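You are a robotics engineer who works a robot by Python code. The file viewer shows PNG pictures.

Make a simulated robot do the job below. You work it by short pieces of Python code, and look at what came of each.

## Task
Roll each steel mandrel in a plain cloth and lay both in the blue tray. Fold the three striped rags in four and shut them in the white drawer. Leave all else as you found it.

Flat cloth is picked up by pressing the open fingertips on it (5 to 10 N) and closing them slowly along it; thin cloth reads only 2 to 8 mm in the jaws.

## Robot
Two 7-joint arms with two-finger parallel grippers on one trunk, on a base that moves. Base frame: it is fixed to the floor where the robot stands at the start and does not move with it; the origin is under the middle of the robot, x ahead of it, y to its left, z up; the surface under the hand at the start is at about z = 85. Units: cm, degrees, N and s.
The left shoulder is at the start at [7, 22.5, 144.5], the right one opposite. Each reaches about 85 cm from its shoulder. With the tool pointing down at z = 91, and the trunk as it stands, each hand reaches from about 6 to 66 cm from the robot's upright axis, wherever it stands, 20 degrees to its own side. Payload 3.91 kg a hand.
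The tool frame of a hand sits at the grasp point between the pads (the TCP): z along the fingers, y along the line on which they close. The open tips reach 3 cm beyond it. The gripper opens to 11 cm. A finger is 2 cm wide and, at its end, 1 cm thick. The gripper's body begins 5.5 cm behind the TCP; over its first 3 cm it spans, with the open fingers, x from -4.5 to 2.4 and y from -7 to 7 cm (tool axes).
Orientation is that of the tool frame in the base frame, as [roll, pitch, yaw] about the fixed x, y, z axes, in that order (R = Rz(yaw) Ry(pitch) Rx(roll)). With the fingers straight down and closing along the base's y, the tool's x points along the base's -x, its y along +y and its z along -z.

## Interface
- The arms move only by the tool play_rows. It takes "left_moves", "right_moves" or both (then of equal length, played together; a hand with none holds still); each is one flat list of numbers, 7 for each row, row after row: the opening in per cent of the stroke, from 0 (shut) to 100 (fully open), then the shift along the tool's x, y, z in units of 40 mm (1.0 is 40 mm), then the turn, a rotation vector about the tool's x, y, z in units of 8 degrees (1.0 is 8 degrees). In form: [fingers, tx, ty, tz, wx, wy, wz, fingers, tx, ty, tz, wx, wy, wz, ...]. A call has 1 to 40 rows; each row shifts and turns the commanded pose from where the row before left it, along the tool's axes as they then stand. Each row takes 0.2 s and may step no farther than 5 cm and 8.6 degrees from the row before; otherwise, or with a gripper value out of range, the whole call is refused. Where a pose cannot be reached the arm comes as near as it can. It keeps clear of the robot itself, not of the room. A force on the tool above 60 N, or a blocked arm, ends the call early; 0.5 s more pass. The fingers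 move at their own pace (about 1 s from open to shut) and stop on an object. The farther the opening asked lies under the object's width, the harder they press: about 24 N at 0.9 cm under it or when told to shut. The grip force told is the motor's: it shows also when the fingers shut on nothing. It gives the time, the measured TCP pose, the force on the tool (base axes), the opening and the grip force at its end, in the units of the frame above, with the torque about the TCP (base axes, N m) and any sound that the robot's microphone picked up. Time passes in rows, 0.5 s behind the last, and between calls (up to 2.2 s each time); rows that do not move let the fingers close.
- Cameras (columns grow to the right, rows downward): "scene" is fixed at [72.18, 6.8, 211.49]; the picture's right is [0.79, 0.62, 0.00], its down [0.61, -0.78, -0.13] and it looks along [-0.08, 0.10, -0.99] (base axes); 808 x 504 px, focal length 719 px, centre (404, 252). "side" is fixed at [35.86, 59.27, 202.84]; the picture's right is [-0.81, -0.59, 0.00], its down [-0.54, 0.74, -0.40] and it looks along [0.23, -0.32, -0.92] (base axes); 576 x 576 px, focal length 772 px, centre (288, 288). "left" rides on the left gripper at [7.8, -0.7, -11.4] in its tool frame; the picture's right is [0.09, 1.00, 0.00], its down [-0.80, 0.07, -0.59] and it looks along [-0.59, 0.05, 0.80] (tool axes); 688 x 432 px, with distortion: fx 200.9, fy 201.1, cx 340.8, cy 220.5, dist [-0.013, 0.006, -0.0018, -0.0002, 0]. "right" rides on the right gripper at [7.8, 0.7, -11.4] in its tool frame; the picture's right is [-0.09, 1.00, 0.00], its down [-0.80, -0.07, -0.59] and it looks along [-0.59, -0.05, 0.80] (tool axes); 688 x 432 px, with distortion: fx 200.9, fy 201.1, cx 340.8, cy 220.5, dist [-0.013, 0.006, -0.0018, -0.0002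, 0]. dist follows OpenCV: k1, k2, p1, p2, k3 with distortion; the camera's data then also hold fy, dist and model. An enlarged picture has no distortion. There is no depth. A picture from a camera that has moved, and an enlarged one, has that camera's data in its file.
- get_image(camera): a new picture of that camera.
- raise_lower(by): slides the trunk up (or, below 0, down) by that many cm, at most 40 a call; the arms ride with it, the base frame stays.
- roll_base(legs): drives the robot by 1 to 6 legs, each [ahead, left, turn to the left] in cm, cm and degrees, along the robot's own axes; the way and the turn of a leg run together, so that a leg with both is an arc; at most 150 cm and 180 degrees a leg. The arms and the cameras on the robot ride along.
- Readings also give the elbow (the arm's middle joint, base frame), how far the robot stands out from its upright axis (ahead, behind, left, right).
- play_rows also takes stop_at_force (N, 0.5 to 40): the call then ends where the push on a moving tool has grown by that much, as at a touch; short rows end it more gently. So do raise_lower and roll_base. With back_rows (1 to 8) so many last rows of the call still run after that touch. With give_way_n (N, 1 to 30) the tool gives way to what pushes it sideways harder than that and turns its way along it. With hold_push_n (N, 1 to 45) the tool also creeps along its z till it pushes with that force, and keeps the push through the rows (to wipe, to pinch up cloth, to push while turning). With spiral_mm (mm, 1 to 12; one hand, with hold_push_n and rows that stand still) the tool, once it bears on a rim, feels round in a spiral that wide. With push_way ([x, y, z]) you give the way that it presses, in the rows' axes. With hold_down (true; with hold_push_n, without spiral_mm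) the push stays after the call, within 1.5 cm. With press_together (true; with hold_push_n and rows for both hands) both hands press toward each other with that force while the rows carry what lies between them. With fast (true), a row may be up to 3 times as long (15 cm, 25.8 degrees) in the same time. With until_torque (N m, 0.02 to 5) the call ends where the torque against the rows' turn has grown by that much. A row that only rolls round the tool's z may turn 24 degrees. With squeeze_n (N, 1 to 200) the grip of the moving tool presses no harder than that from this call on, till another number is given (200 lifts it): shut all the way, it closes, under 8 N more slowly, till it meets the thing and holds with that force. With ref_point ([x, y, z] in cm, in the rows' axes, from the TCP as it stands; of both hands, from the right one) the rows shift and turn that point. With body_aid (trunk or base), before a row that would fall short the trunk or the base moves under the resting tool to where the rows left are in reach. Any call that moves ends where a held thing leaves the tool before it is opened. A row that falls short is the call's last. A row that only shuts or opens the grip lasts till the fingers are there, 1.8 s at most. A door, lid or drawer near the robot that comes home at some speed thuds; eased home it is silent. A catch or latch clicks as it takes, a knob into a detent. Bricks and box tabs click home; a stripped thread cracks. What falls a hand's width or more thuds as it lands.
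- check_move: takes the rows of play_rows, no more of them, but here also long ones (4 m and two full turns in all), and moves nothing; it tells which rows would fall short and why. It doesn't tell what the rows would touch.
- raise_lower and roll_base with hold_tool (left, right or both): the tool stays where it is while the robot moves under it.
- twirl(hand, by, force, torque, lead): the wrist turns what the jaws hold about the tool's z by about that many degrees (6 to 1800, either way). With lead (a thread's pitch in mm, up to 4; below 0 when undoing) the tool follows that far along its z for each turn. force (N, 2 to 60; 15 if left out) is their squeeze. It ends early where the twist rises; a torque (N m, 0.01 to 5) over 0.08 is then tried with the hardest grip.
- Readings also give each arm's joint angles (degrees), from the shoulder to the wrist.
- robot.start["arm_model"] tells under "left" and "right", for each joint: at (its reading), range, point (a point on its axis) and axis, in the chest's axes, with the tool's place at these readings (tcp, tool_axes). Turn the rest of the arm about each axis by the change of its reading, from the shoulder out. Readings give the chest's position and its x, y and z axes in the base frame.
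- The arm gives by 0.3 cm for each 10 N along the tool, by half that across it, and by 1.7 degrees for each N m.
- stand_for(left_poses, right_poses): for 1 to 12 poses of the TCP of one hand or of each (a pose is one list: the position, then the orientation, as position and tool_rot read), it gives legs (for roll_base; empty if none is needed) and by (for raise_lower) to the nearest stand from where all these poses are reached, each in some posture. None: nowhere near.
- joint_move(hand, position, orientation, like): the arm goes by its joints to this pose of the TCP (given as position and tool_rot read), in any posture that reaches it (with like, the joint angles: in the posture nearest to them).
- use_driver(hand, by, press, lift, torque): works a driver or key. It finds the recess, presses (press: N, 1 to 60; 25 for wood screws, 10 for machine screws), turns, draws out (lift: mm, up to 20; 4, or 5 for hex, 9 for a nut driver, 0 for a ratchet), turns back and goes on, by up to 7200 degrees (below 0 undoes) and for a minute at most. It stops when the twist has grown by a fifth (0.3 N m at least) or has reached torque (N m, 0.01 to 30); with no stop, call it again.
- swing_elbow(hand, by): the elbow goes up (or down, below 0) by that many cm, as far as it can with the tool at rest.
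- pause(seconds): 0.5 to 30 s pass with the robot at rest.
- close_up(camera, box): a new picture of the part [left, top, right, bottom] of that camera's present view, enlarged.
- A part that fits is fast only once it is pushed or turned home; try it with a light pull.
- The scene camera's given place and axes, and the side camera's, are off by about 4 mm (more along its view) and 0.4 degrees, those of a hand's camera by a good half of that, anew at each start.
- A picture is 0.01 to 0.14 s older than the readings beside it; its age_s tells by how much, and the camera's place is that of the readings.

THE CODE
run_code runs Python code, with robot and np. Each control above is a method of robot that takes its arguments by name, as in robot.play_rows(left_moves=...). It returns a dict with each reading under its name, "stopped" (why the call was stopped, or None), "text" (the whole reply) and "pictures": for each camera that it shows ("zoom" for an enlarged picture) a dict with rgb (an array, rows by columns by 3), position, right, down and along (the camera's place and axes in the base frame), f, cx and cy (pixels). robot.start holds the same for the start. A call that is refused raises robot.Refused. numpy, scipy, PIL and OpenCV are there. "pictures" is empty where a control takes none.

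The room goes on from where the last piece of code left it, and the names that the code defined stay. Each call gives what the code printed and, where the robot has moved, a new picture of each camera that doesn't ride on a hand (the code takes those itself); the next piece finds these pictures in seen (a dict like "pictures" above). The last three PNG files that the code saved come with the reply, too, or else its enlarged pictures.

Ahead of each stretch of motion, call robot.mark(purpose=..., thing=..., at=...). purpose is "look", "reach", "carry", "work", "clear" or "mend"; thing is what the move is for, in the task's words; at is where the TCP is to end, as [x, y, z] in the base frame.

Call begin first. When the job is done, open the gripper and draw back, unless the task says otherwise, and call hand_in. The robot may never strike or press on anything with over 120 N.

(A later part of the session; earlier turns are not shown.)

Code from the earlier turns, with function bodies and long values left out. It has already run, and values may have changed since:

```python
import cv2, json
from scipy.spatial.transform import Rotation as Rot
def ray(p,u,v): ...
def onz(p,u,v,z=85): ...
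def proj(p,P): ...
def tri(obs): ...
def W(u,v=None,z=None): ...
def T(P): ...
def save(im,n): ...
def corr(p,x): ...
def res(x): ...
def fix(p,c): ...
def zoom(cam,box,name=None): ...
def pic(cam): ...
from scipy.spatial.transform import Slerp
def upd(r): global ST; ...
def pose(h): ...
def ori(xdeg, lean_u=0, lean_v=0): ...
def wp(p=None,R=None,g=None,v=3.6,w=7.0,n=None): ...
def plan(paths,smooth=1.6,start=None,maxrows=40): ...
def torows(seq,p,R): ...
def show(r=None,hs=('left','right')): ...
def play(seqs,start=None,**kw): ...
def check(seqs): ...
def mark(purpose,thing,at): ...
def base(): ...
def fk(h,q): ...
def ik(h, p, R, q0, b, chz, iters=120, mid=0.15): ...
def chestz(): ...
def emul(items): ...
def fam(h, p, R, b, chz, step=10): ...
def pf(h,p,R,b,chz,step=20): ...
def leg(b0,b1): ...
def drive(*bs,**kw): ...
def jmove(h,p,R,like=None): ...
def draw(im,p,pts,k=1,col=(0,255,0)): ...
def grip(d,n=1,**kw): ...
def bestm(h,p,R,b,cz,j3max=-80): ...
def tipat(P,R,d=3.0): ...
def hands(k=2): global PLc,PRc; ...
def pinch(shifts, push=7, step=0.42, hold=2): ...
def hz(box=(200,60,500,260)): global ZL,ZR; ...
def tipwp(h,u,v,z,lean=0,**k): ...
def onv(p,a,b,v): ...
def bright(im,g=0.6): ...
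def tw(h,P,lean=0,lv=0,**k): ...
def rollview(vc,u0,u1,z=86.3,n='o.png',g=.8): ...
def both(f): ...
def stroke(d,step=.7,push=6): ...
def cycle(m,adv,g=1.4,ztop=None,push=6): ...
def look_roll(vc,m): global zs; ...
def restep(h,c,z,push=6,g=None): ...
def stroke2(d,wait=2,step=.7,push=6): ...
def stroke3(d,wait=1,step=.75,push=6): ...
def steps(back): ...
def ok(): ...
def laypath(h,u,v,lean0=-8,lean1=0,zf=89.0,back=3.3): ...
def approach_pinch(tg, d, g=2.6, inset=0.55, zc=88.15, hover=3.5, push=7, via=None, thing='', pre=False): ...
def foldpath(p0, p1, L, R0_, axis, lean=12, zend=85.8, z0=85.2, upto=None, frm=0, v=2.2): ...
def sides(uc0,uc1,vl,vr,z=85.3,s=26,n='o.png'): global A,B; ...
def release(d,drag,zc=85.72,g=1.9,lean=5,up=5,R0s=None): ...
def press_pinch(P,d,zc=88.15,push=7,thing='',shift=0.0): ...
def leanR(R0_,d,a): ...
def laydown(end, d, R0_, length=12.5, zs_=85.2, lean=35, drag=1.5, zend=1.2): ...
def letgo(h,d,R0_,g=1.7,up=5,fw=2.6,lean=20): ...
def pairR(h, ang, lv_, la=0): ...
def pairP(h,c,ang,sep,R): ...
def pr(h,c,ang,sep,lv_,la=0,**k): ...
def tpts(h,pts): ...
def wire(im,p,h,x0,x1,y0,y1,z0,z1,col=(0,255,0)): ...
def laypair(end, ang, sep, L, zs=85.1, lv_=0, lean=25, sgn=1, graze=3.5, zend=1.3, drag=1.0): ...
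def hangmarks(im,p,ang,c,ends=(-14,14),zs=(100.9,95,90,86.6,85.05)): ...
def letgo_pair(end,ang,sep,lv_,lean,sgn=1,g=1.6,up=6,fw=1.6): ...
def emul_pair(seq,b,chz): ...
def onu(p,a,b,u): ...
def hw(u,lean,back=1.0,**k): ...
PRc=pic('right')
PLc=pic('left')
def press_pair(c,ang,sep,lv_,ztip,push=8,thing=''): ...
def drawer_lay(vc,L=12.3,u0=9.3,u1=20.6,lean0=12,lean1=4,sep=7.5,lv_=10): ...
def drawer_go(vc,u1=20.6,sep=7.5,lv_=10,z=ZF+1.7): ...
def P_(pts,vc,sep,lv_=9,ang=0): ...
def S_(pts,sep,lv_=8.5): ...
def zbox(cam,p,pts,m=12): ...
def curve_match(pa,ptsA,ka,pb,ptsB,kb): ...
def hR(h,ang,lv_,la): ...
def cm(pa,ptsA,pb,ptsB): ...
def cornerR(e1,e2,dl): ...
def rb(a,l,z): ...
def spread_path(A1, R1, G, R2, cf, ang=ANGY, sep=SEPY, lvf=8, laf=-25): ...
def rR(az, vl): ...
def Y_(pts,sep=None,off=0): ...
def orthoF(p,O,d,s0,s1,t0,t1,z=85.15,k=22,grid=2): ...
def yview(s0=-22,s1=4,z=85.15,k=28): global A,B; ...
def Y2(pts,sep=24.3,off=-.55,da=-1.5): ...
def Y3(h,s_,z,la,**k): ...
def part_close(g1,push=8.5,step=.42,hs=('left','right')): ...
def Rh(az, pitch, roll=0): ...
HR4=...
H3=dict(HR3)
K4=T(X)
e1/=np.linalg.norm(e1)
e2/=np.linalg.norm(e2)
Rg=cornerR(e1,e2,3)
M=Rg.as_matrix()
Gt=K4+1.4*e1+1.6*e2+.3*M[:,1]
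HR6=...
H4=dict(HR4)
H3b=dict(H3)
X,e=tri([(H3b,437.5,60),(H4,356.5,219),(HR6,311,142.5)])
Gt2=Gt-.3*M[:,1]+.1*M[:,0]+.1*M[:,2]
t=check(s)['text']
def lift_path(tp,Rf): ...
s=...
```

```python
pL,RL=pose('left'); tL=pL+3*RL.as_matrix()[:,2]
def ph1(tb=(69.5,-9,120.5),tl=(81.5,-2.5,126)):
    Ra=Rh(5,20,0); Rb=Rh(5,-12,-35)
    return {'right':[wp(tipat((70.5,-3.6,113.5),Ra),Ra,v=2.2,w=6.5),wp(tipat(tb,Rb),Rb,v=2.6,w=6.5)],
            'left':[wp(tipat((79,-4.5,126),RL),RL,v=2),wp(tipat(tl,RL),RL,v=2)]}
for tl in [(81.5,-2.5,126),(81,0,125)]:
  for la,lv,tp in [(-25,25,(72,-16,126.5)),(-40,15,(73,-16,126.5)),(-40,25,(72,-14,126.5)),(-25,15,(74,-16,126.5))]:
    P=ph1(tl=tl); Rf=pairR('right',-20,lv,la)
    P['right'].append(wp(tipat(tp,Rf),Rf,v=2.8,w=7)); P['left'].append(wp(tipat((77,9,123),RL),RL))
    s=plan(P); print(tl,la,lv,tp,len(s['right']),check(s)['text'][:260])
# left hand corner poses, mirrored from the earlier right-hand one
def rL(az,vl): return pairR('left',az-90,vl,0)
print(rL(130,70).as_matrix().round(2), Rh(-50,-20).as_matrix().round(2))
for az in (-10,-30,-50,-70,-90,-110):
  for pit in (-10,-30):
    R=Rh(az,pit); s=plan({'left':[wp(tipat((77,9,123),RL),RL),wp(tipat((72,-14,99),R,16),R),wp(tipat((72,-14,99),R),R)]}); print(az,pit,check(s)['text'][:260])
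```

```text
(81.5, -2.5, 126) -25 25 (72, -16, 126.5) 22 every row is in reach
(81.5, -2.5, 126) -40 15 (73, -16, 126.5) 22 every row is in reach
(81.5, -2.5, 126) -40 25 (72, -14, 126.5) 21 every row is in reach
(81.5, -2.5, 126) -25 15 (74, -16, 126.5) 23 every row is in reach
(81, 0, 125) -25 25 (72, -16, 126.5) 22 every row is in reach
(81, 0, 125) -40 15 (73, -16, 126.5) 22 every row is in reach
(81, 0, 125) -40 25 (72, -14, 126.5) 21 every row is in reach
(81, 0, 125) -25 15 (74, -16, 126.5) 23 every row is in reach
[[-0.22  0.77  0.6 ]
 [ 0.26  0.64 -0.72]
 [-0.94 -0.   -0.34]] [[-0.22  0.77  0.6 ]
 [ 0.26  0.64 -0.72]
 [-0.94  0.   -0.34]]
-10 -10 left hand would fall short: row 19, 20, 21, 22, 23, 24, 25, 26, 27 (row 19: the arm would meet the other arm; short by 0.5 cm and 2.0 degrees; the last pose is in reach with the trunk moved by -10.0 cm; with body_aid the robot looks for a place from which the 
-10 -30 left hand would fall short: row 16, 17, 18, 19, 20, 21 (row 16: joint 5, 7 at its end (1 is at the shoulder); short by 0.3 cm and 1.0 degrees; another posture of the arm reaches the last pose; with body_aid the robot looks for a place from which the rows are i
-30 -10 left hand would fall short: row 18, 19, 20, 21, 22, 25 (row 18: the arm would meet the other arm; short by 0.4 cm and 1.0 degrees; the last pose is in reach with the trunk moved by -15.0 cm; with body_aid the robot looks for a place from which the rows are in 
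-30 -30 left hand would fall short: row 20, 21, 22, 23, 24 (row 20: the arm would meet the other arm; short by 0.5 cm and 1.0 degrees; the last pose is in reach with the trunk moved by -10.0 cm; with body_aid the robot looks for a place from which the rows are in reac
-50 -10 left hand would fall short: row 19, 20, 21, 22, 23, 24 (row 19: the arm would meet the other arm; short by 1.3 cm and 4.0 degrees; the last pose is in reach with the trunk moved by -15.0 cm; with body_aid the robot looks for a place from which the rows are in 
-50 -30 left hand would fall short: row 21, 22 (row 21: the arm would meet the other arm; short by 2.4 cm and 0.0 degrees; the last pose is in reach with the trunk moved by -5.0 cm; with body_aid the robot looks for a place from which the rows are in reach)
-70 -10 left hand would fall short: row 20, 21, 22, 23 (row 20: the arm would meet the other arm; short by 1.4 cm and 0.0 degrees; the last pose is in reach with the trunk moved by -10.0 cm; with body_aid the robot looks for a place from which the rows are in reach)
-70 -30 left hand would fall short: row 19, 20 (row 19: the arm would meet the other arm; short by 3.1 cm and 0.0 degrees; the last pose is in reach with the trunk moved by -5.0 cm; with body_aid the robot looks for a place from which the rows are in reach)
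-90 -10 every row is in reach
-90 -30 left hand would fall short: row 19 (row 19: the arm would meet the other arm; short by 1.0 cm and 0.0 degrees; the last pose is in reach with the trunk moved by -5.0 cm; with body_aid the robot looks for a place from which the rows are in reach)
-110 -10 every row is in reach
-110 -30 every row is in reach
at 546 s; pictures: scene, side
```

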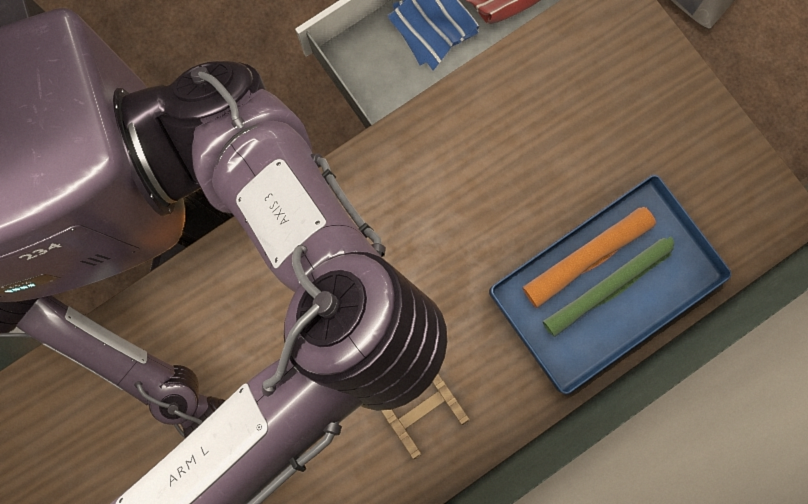

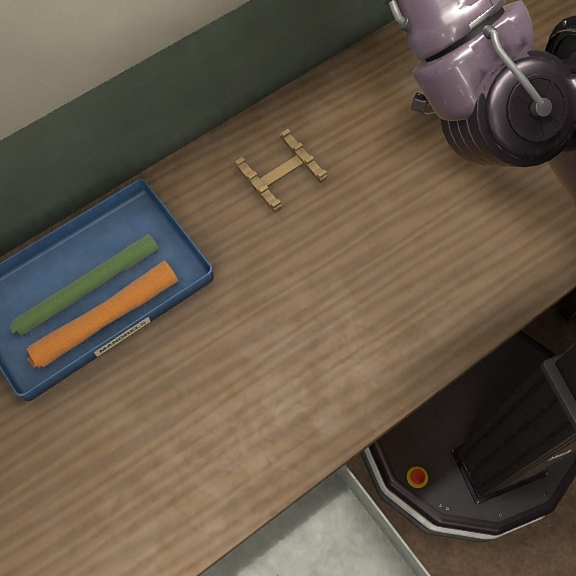

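```python
P=ph1(tl=(81,-1.5,125.5)); Rf=pairR('right',-20,22,-35); tpR=np.array([72,-15,126.5])
Rm=Slerp([0,1],Rot.concatenate([P['right'][-1]['R'],Rf]))(.3)
P['right']+= [wp(tipat((70,-11,123.5),Rm),Rm,v=2.4,w=7),wp(tipat(tpR,Rf),Rf,v=2.4,w=7),wp(n=.01)]
RL2=Rh(-65,-35); RLm=Slerp([0,1],Rot.concatenate([RL,RL2]))(.6)
P['left']+=[wp(tipat((80.5,-1.5,125.5),RL),RL,g=2.8,n=4),wp(tipat((73,7,117),RLm),RLm,v=3.0),wp(tipat((66,1,106),RL2),RL2,v=3.0)]
s=plan(P,smooth=2); t=check(s)['text']; print(t,len(s['left']))
for i in range(0,len(s['left']),2):
    a=s['left'][i]; c=s['right'][i]; ta=a[0]+3*a[1].as_matrix()[:,2]; tc=c[0]+3*c[1].as_matrix()[:,2]; print(i,ta.round(1),round(a[2],1),tc.round(1),round(np.linalg.norm(ta-tc),1))
if t.startswith('every'):
    mark('mend','yellow striped rag',s['right'][-1][0]); show(play(s)); robot.pause(seconds=1.0); hands()
```

```text
every row is in reach 30
0 [ 76.6  -5.6 128.3] 0.0 [ 74.4  -2.6 111.7] 17.1
2 [ 77.4  -5.3 127.5] 0.0 [ 73.1  -2.9 112.3] 16.0
4 [ 78.4  -4.8 126.6] 0.0 [ 71.5  -3.3 113. ] 15.3
6 [ 79.2  -4.2 126. ] 0.0 [ 70.5  -4.1 114.2] 14.6
8 [ 79.7  -3.4 125.8] 0.0 [ 70.2  -5.4 116.1] 13.8
10 [ 80.3  -2.6 125.7] 0.0 [ 70.   -6.9 118. ] 13.6
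12 [ 80.8  -1.8 125.5] 0.2 [ 69.6  -8.5 119.9] 14.2
14 [ 80.8  -1.5 125.5] 1.6 [ 69.7  -9.7 121.5] 14.4
16 [ 80.5  -1.4 125.4] 2.8 [ 69.9 -10.6 123. ] 14.3
18 [ 78.9   0.2 123.7] 2.8 [ 70.5 -11.8 124.1] 14.7
20 [ 76.5   2.9 120.9] 2.8 [ 71.1 -13.  125. ] 17.3
22 [ 74.1   5.6 118.3] 2.8 [ 71.7 -14.3 126. ] 21.5
24 [ 71.6   5.8 114.8] 2.8 [ 72.  -15.  126.5] 23.9
26 [ 68.8   3.4 110.4] 2.8 [ 72.  -15.  126.5] 24.6
28 [ 66.4   1.3 106.6] 2.8 [ 72.  -15.  126.5] 26.3
left p [ 64.86   3.24 107.74] x [-0.25  0.52 -0.82] z [ 0.35 -0.74 -0.58] F [0.2 0.9 3.4] w 2.84 gf 0.1 q [70, 64, -125, 128, 14, -22, 59] el [ 58.  48. 138.]
right p [ 70.12 -15.67 128.67] x [-0.12 -0.94 -0.31] z [ 0.63  0.18 -0.76] F [0.5 0.4 1. ] w 0.2 gf 24.2 q [67, 47, -51, 126, -84, -27, 64] el [ 41. -43. 137.]
   left joints allow a turn about the tool's z of [230.0, -120.0]
   right joints allow a turn about the tool's z of [110.0, -240.0]
at 555 s; pictures: scene, side, l.png, r.png
```

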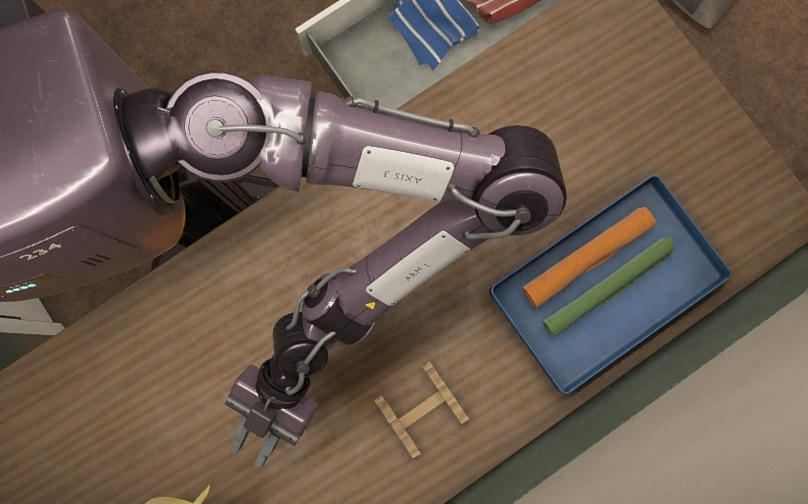

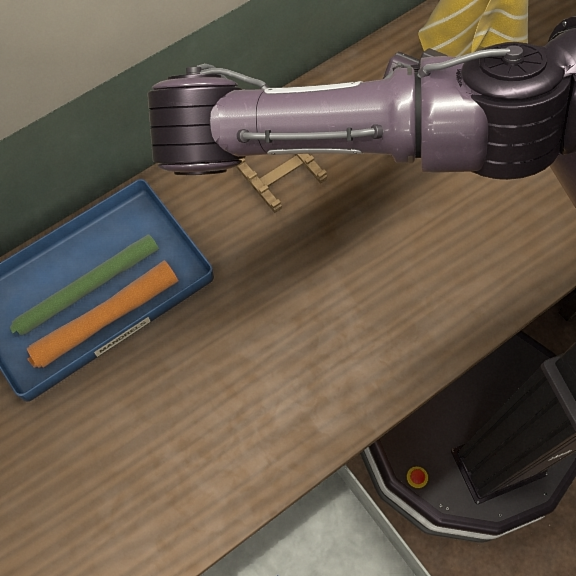

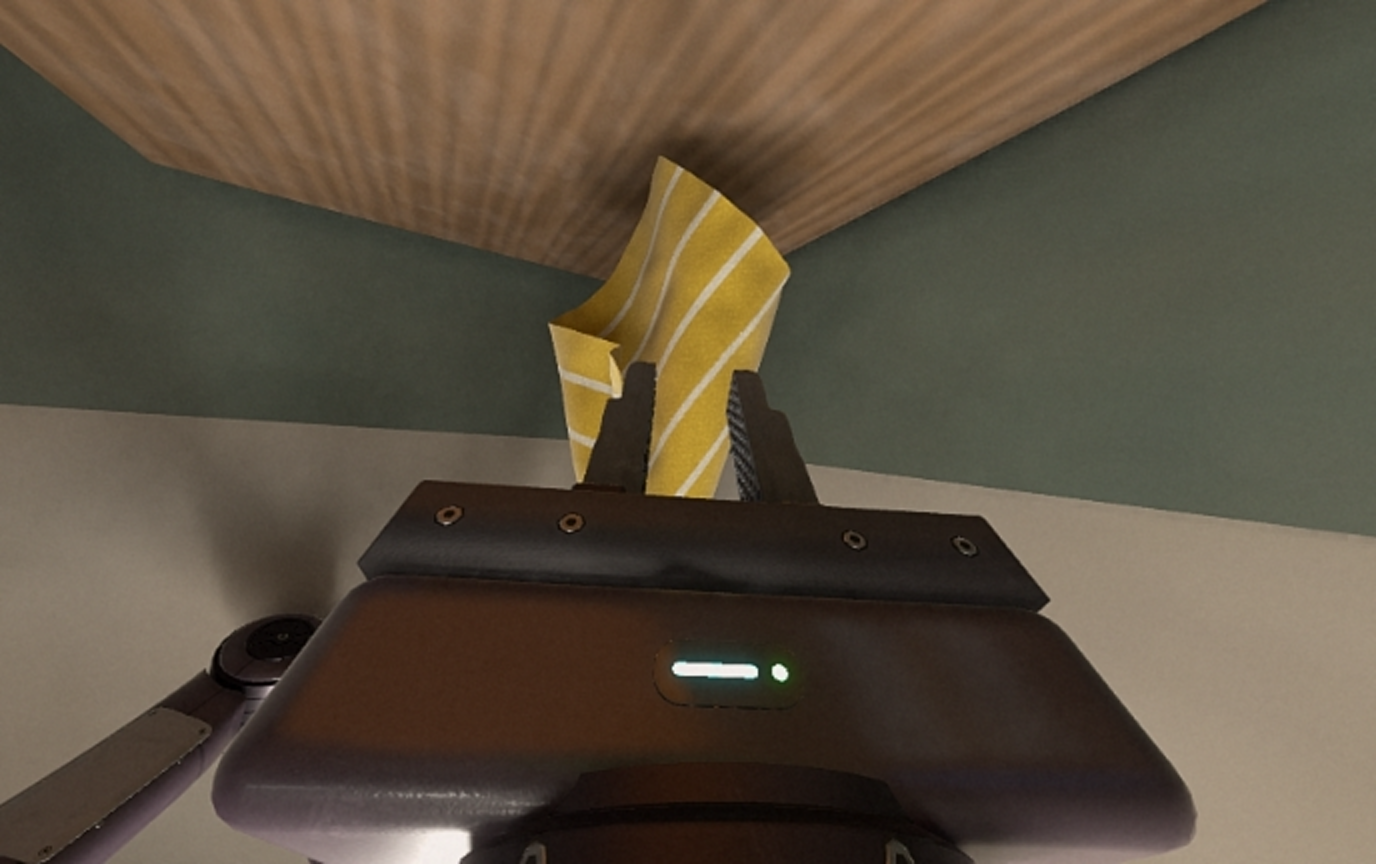

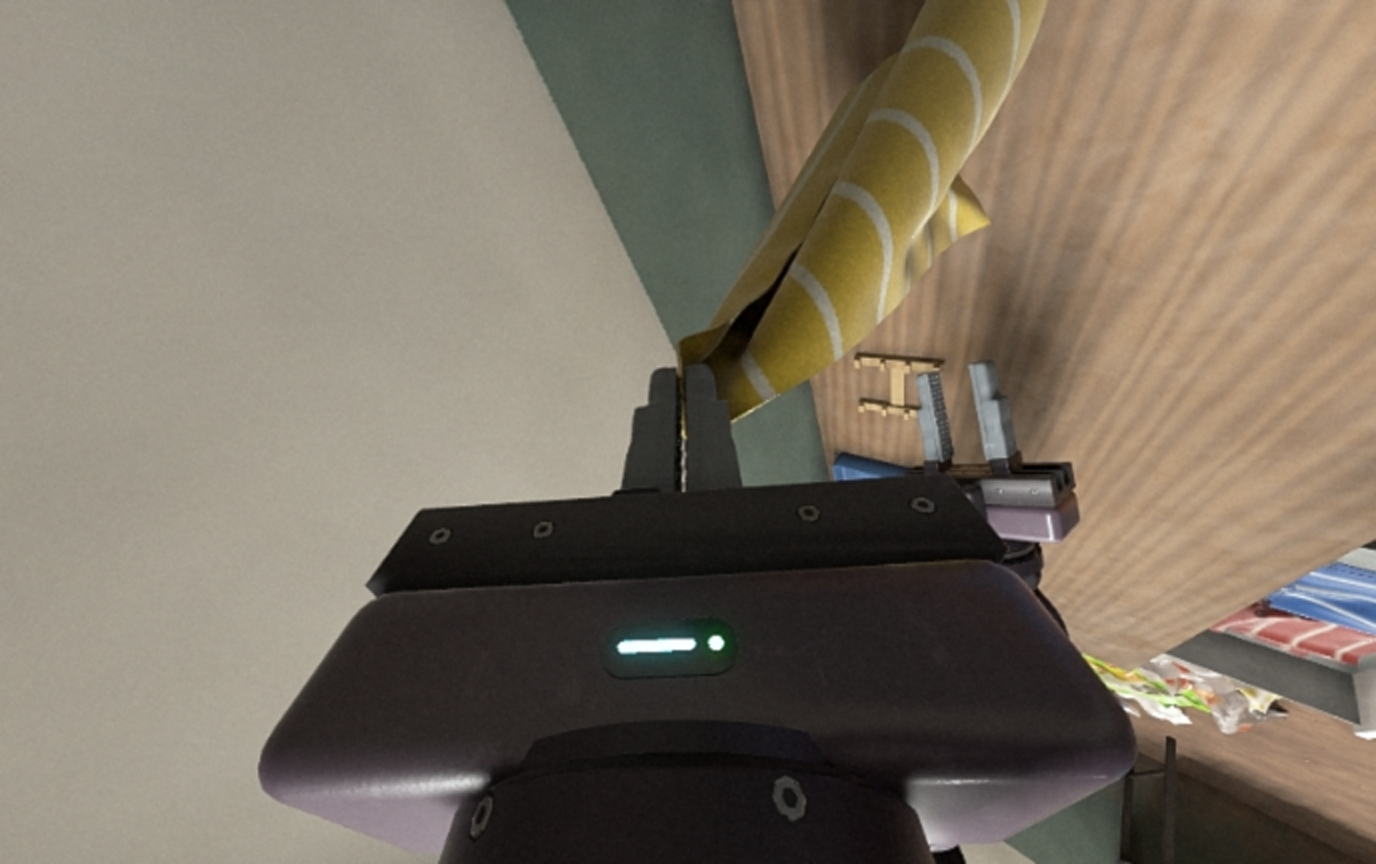

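```python
YL=zoom('left',(250,130,370,230)); YR=zoom('right',(430,60,530,160)); YS=zoom('scene',(130,440,260,504))
up=lambda p:cv2.resize(bright(p['rgb'],.75),None,fx=1.5,fy=1.5,interpolation=cv2.INTER_CUBIC)
save(up(YL),'a.png'); save(up(YR),'b.png'); save(up(YS),'c.png')
X,e=tri([(PLc,309.5,172.5),(PRc,495,111),(seen['scene'] if False else pic('scene'),209,485)]); print(T(X).round(2),np.round(e,2))
```

```text
[ 65.82  -7.59 102.36] [0.69 0.89 0.98]
at 561 s; pictures: a.png, b.png, c.png
```

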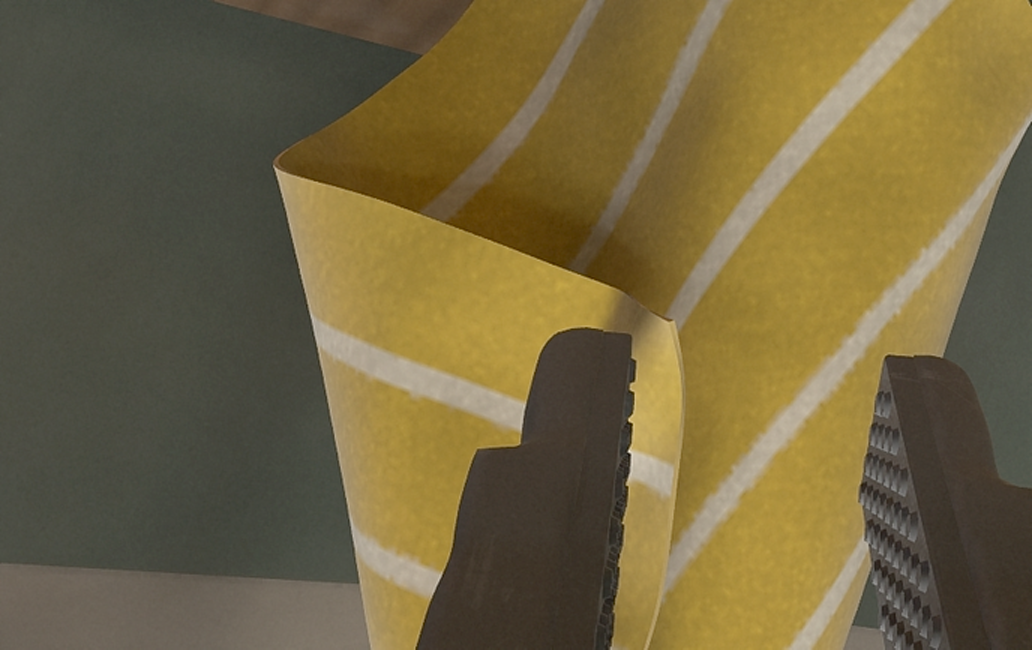

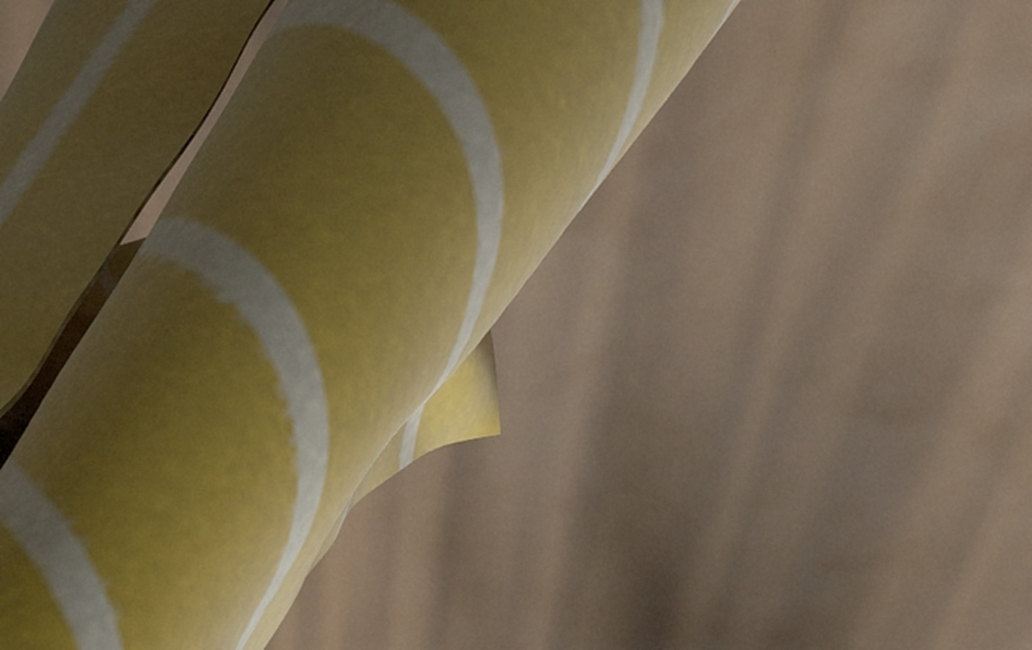

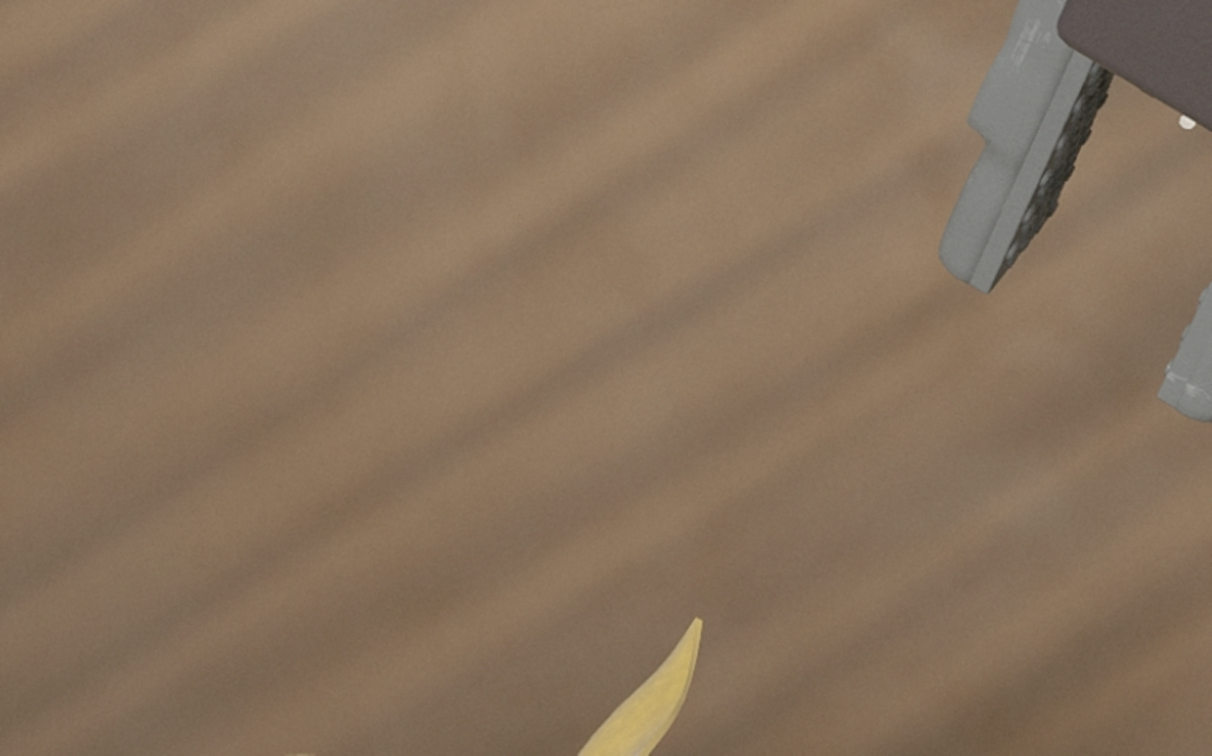

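```python
YLa=YL; YRa=YR
YL=zoom('left',(250,130,370,230)); YR=zoom('right',(430,60,530,160)); YS=zoom('scene',(130,440,260,504)); YLb=zoom('left',(250,130,370,230))
print(np.abs(YLa['rgb'].astype(float)-YL['rgb']).mean(),np.abs(YLb['rgb'].astype(float)-YL['rgb']).mean())
save(up(YL),'a.png'); save(up(YR),'b.png'); save(up(YS),'c.png')
```

```text
7.620467219865012 4.055655513185456
at 562 s; pictures: a.png, b.png, c.png
```

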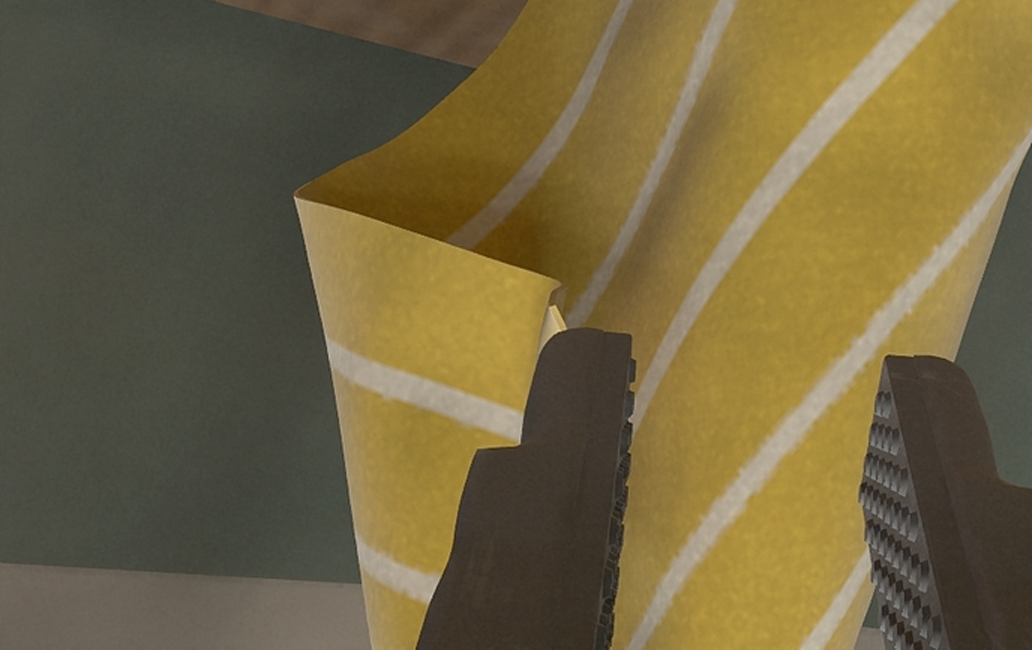

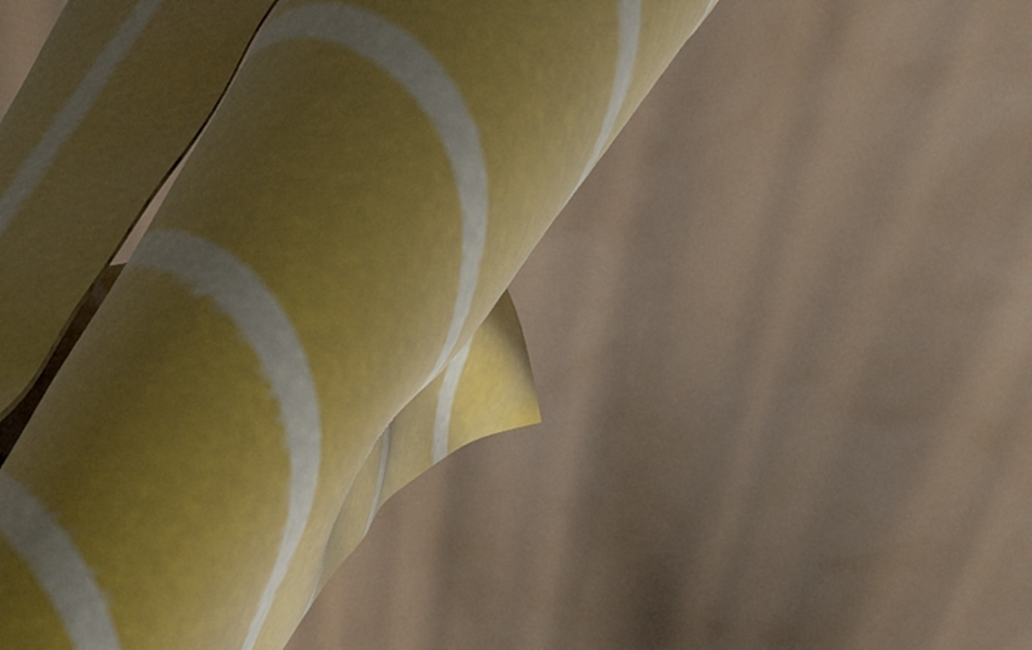

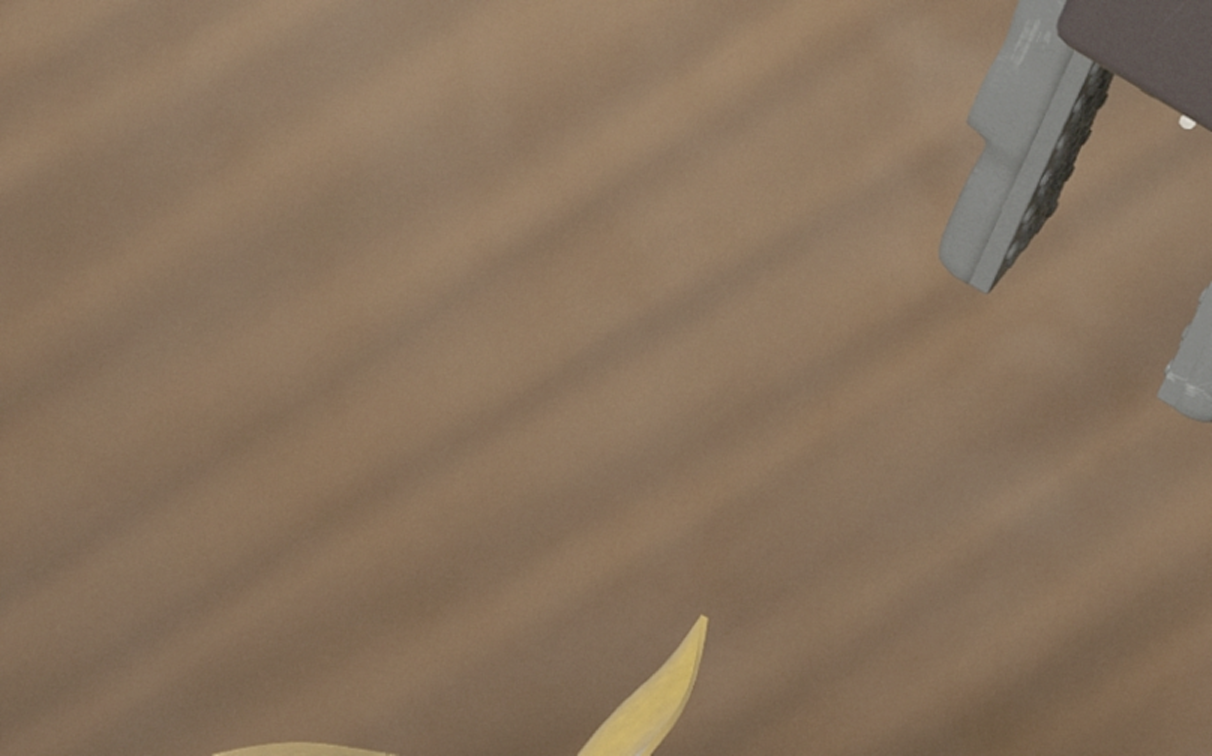

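```python
upd(robot.pause(seconds=8))
YL=zoom('left',(250,130,370,230)); YR=zoom('right',(430,60,530,160)); YS=zoom('scene',(130,440,260,504)); YLb=zoom('left',(250,130,370,230))
print(np.abs(YLb['rgb'].astype(float)-YL['rgb']).mean())
save(np.hstack([up(YL),up(YLb)]),'a.png'); save(up(YR),'b.png'); save(up(YS),'c.png')
```

```text
4.308561371000949
at 570 s; pictures: scene, side, b.png, c.png
```

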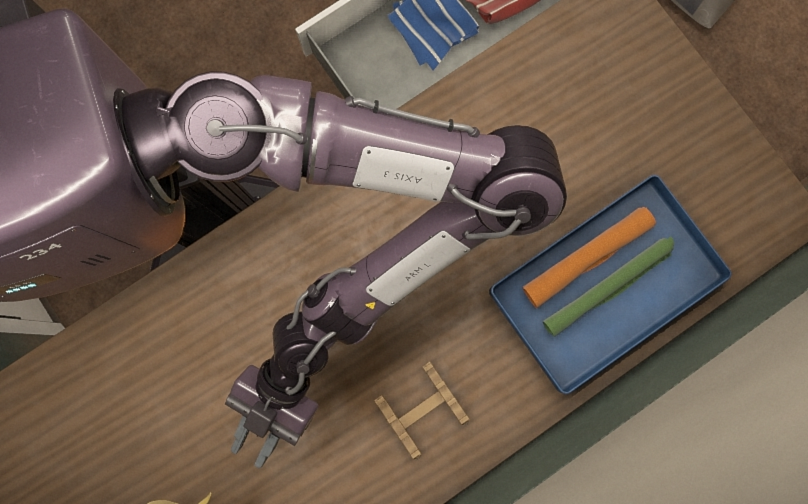

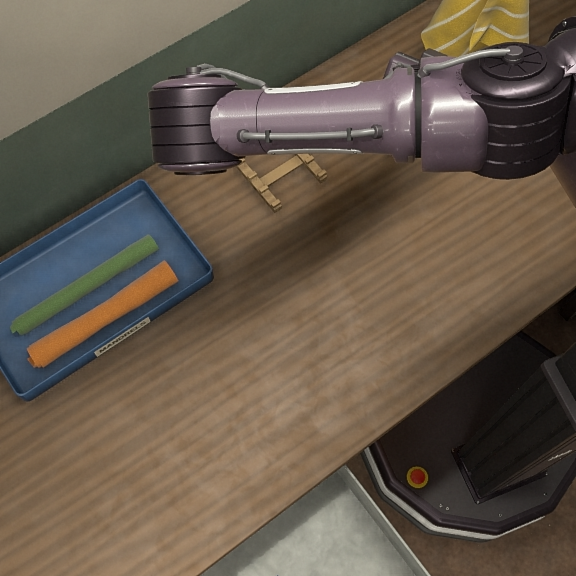

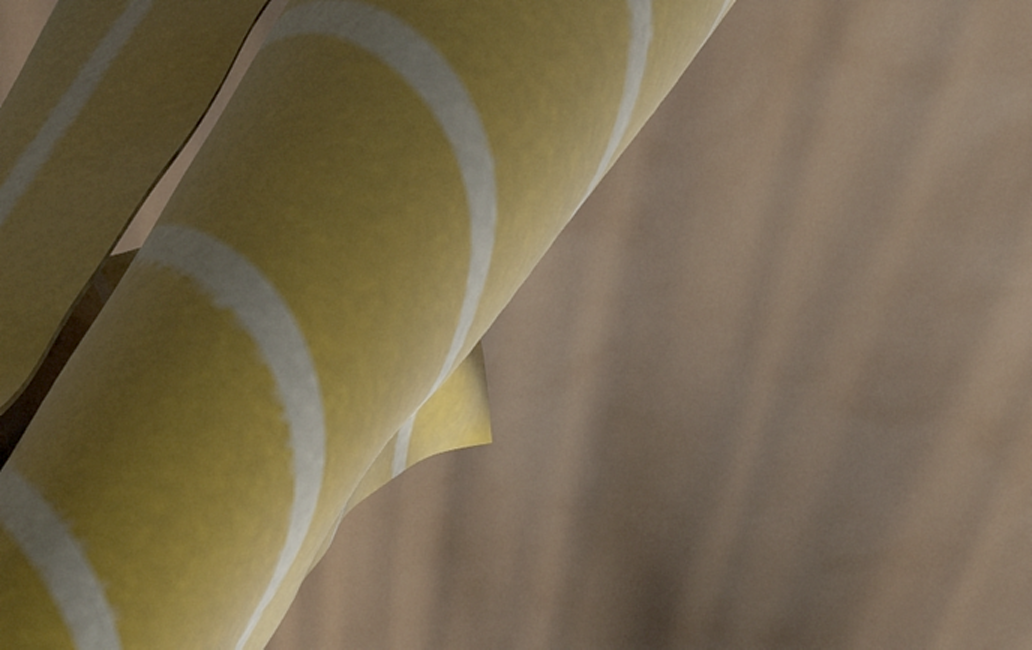

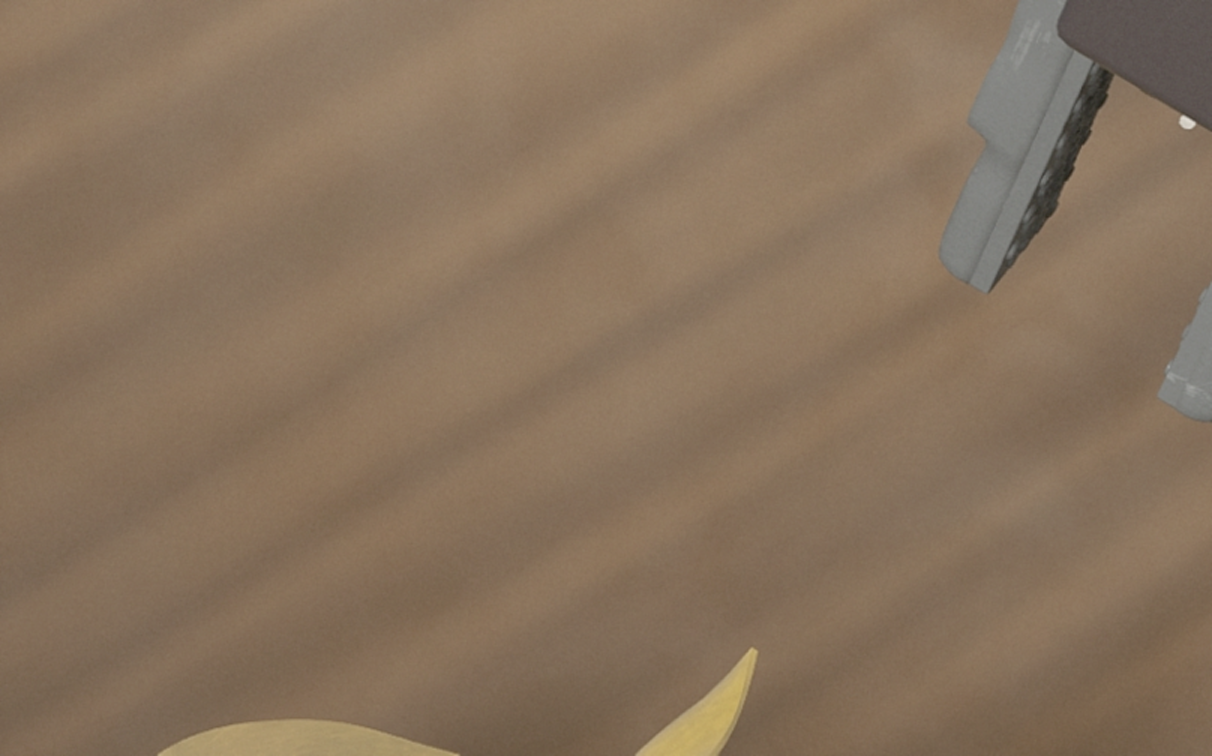

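```python
ims=[]
for i in range(3):
    a=zoom('left',(250,60,410,230)); c=zoom('right',(430,60,530,160)); ims.append((a,c))
save(np.vstack([np.hstack([bright(a['rgb'],.75),bright(c['rgb'],.75)]) for a,c in ims]),'a.png')
for px,py in [(330,78.5)]:
    for z in (85,86,87,88,89,90): print(T(onz(PLc,px,py,z)).round(1))
X,e=tri([(YR,492/1.5,442/1.5),(YS,755/1.5,648/1.5)]); print(T(X).round(2),np.round(e,2))
```

```text
[ 71.2 -16.5  85. ]
[ 70.6 -15.1  86. ]
[ 70.  -13.8  87. ]
[ 69.4 -12.4  88. ]
[ 68.9 -11.   89. ]
[68.3 -9.6 90. ]
[ 67.22  -6.71 103.18] [0.05 0.05]
at 570 s; pictures: a.png
```

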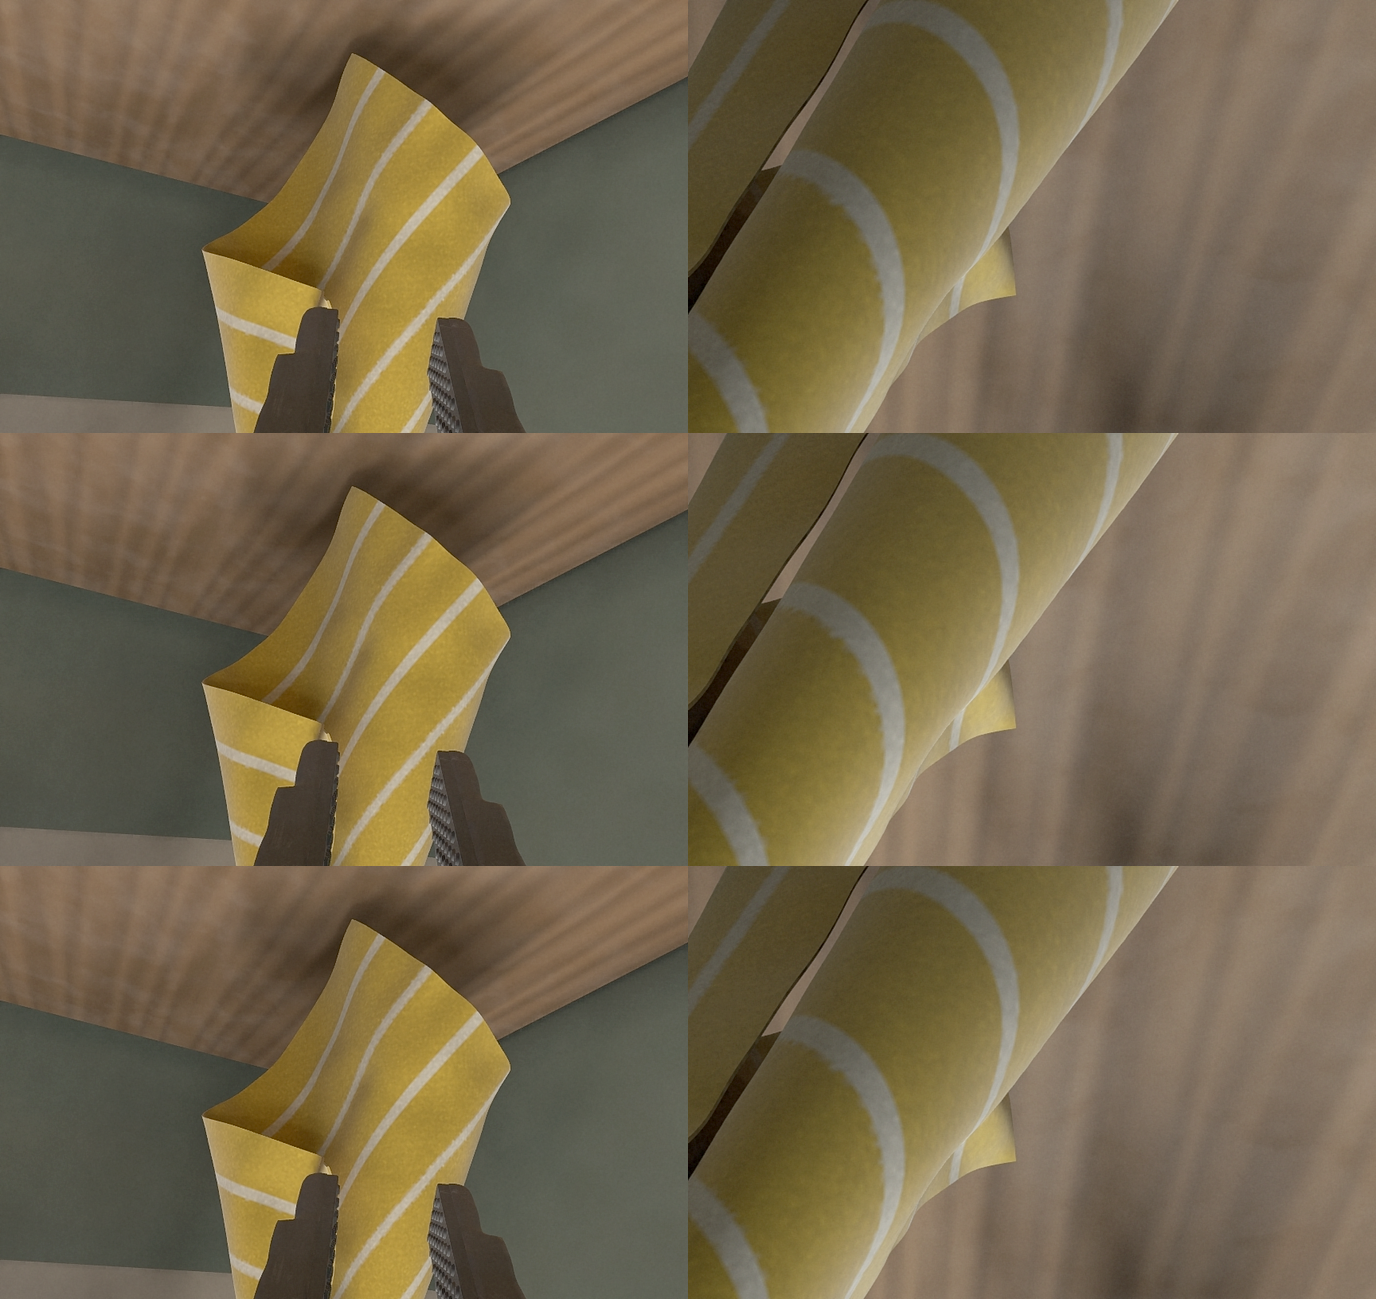

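```python
YL=zoom('left',(270,145,340,200)); YR=zoom('right',(470,90,510,130)); YS=zoom('scene',(170,475,230,504))
save(up(YL),'a.png'); save(up(YR),'b.png'); save(up(YS),'c.png')
```

```text
at 570 s; pictures: a.png, b.png, c.png
```

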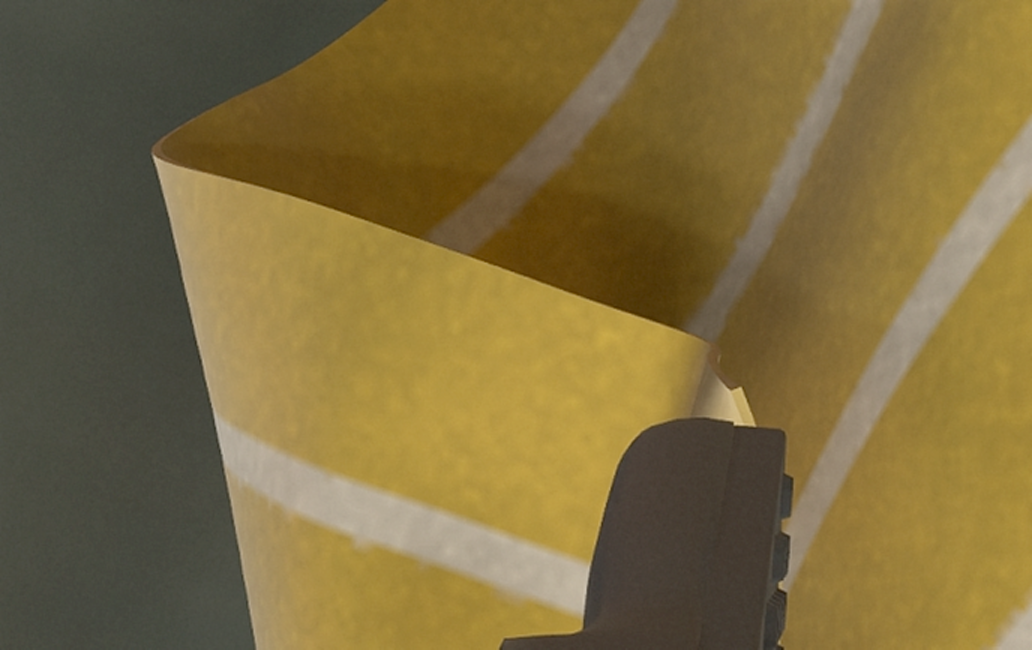

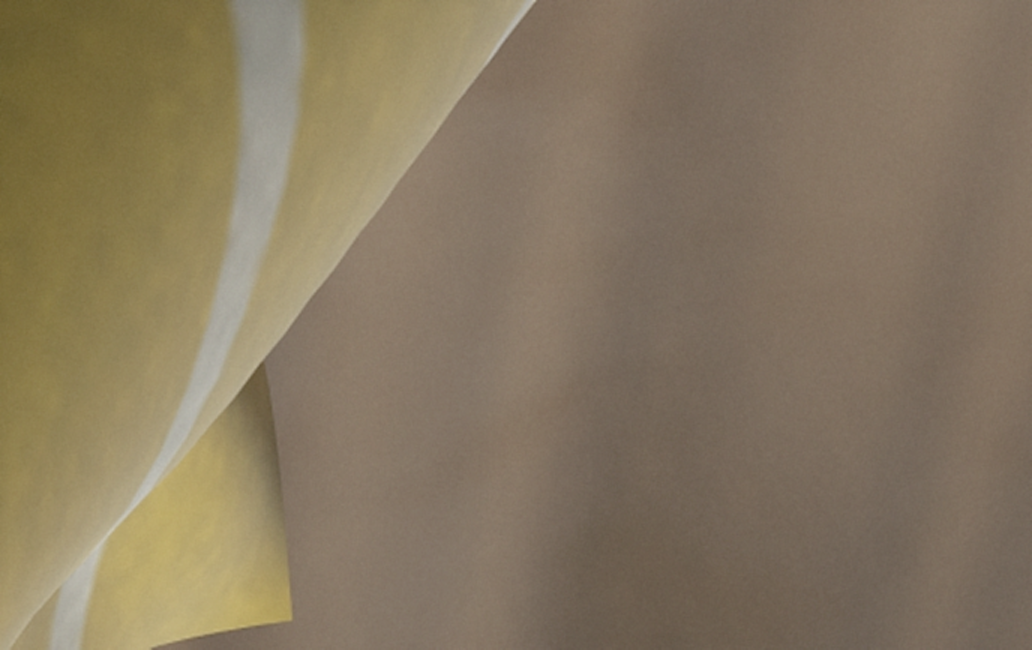

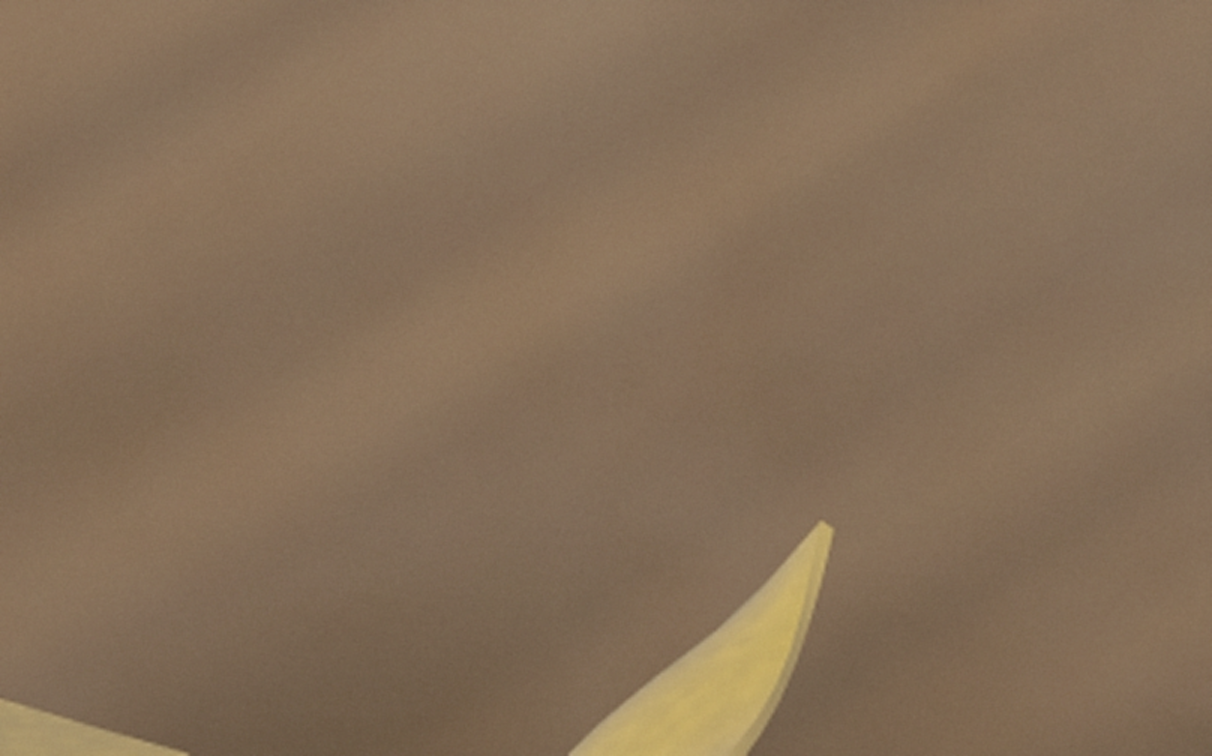

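```python
q=lambda *a:[x/1.5 for x in a]
X,e=tri([(YL,*q(738,388)),(YR,*q(291,620)),(YS,*q(827,525))]); KB=T(X); print(KB.round(2),np.round(e,2))
X,e=tri([(YL,*q(738,388)),(YR,*q(291,620))]); print(T(X).round(2),np.round(e,2))
print('e2 edge'); cm(YR,[q(284,540),q(275,430),q(265,365)],YL,[q(738,388),q(722,372),q(712,342),q(600,300),q(430,240)])
print('e2 edge scene'); cm(YS,[q(775,580),q(715,635),q(640,690),q(570,755)],YL,[q(738,388),q(722,372),q(712,342),q(600,300),q(430,240),q(155,155)])
YR2=zoom('right',(430,60,530,160)); 
print('e1 edge'); cm(YS,[q(818,600),q(795,670),q(750,750)],YR2,[q(492,442),q(440,453),q(400,475),q(345,512)])
print(onz(YS,*q(100,728),100), T(tri([(YL,*q(155,155)),(YS,*q(50,715))])[0]))
```

```text
[ 67.22  -6.74 103.47] [0.09 0.13 0.11]
[ 67.19  -6.85 103.52] [0.08 0.08]
e2 edge
   [ 67.29  -7.43 103.19] 0.0
   [ 67.5   -8.21 102.83] 0.0
   [ 67.64  -8.72 102.71] 0.0
e2 edge scene
   [ 67.39  -7.16 103.47] 0.0
   [ 67.47  -7.82 103.17] 0.0
   [ 67.5   -8.61 102.72] 0.01
   [ 67.59  -9.34 102.52] 0.0
e1 edge
   [ 67.68  -6.89 103.73] 0.0
   [ 68.   -7.1 104.3] 0.0
   [ 68.26  -7.35 105.23] 0.0
[ 58.65011561 -31.8490651  100.        ] [ 63.92704497 -13.26744575 100.60340507]
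at 570 s; pictures: 999_zoom.png
```

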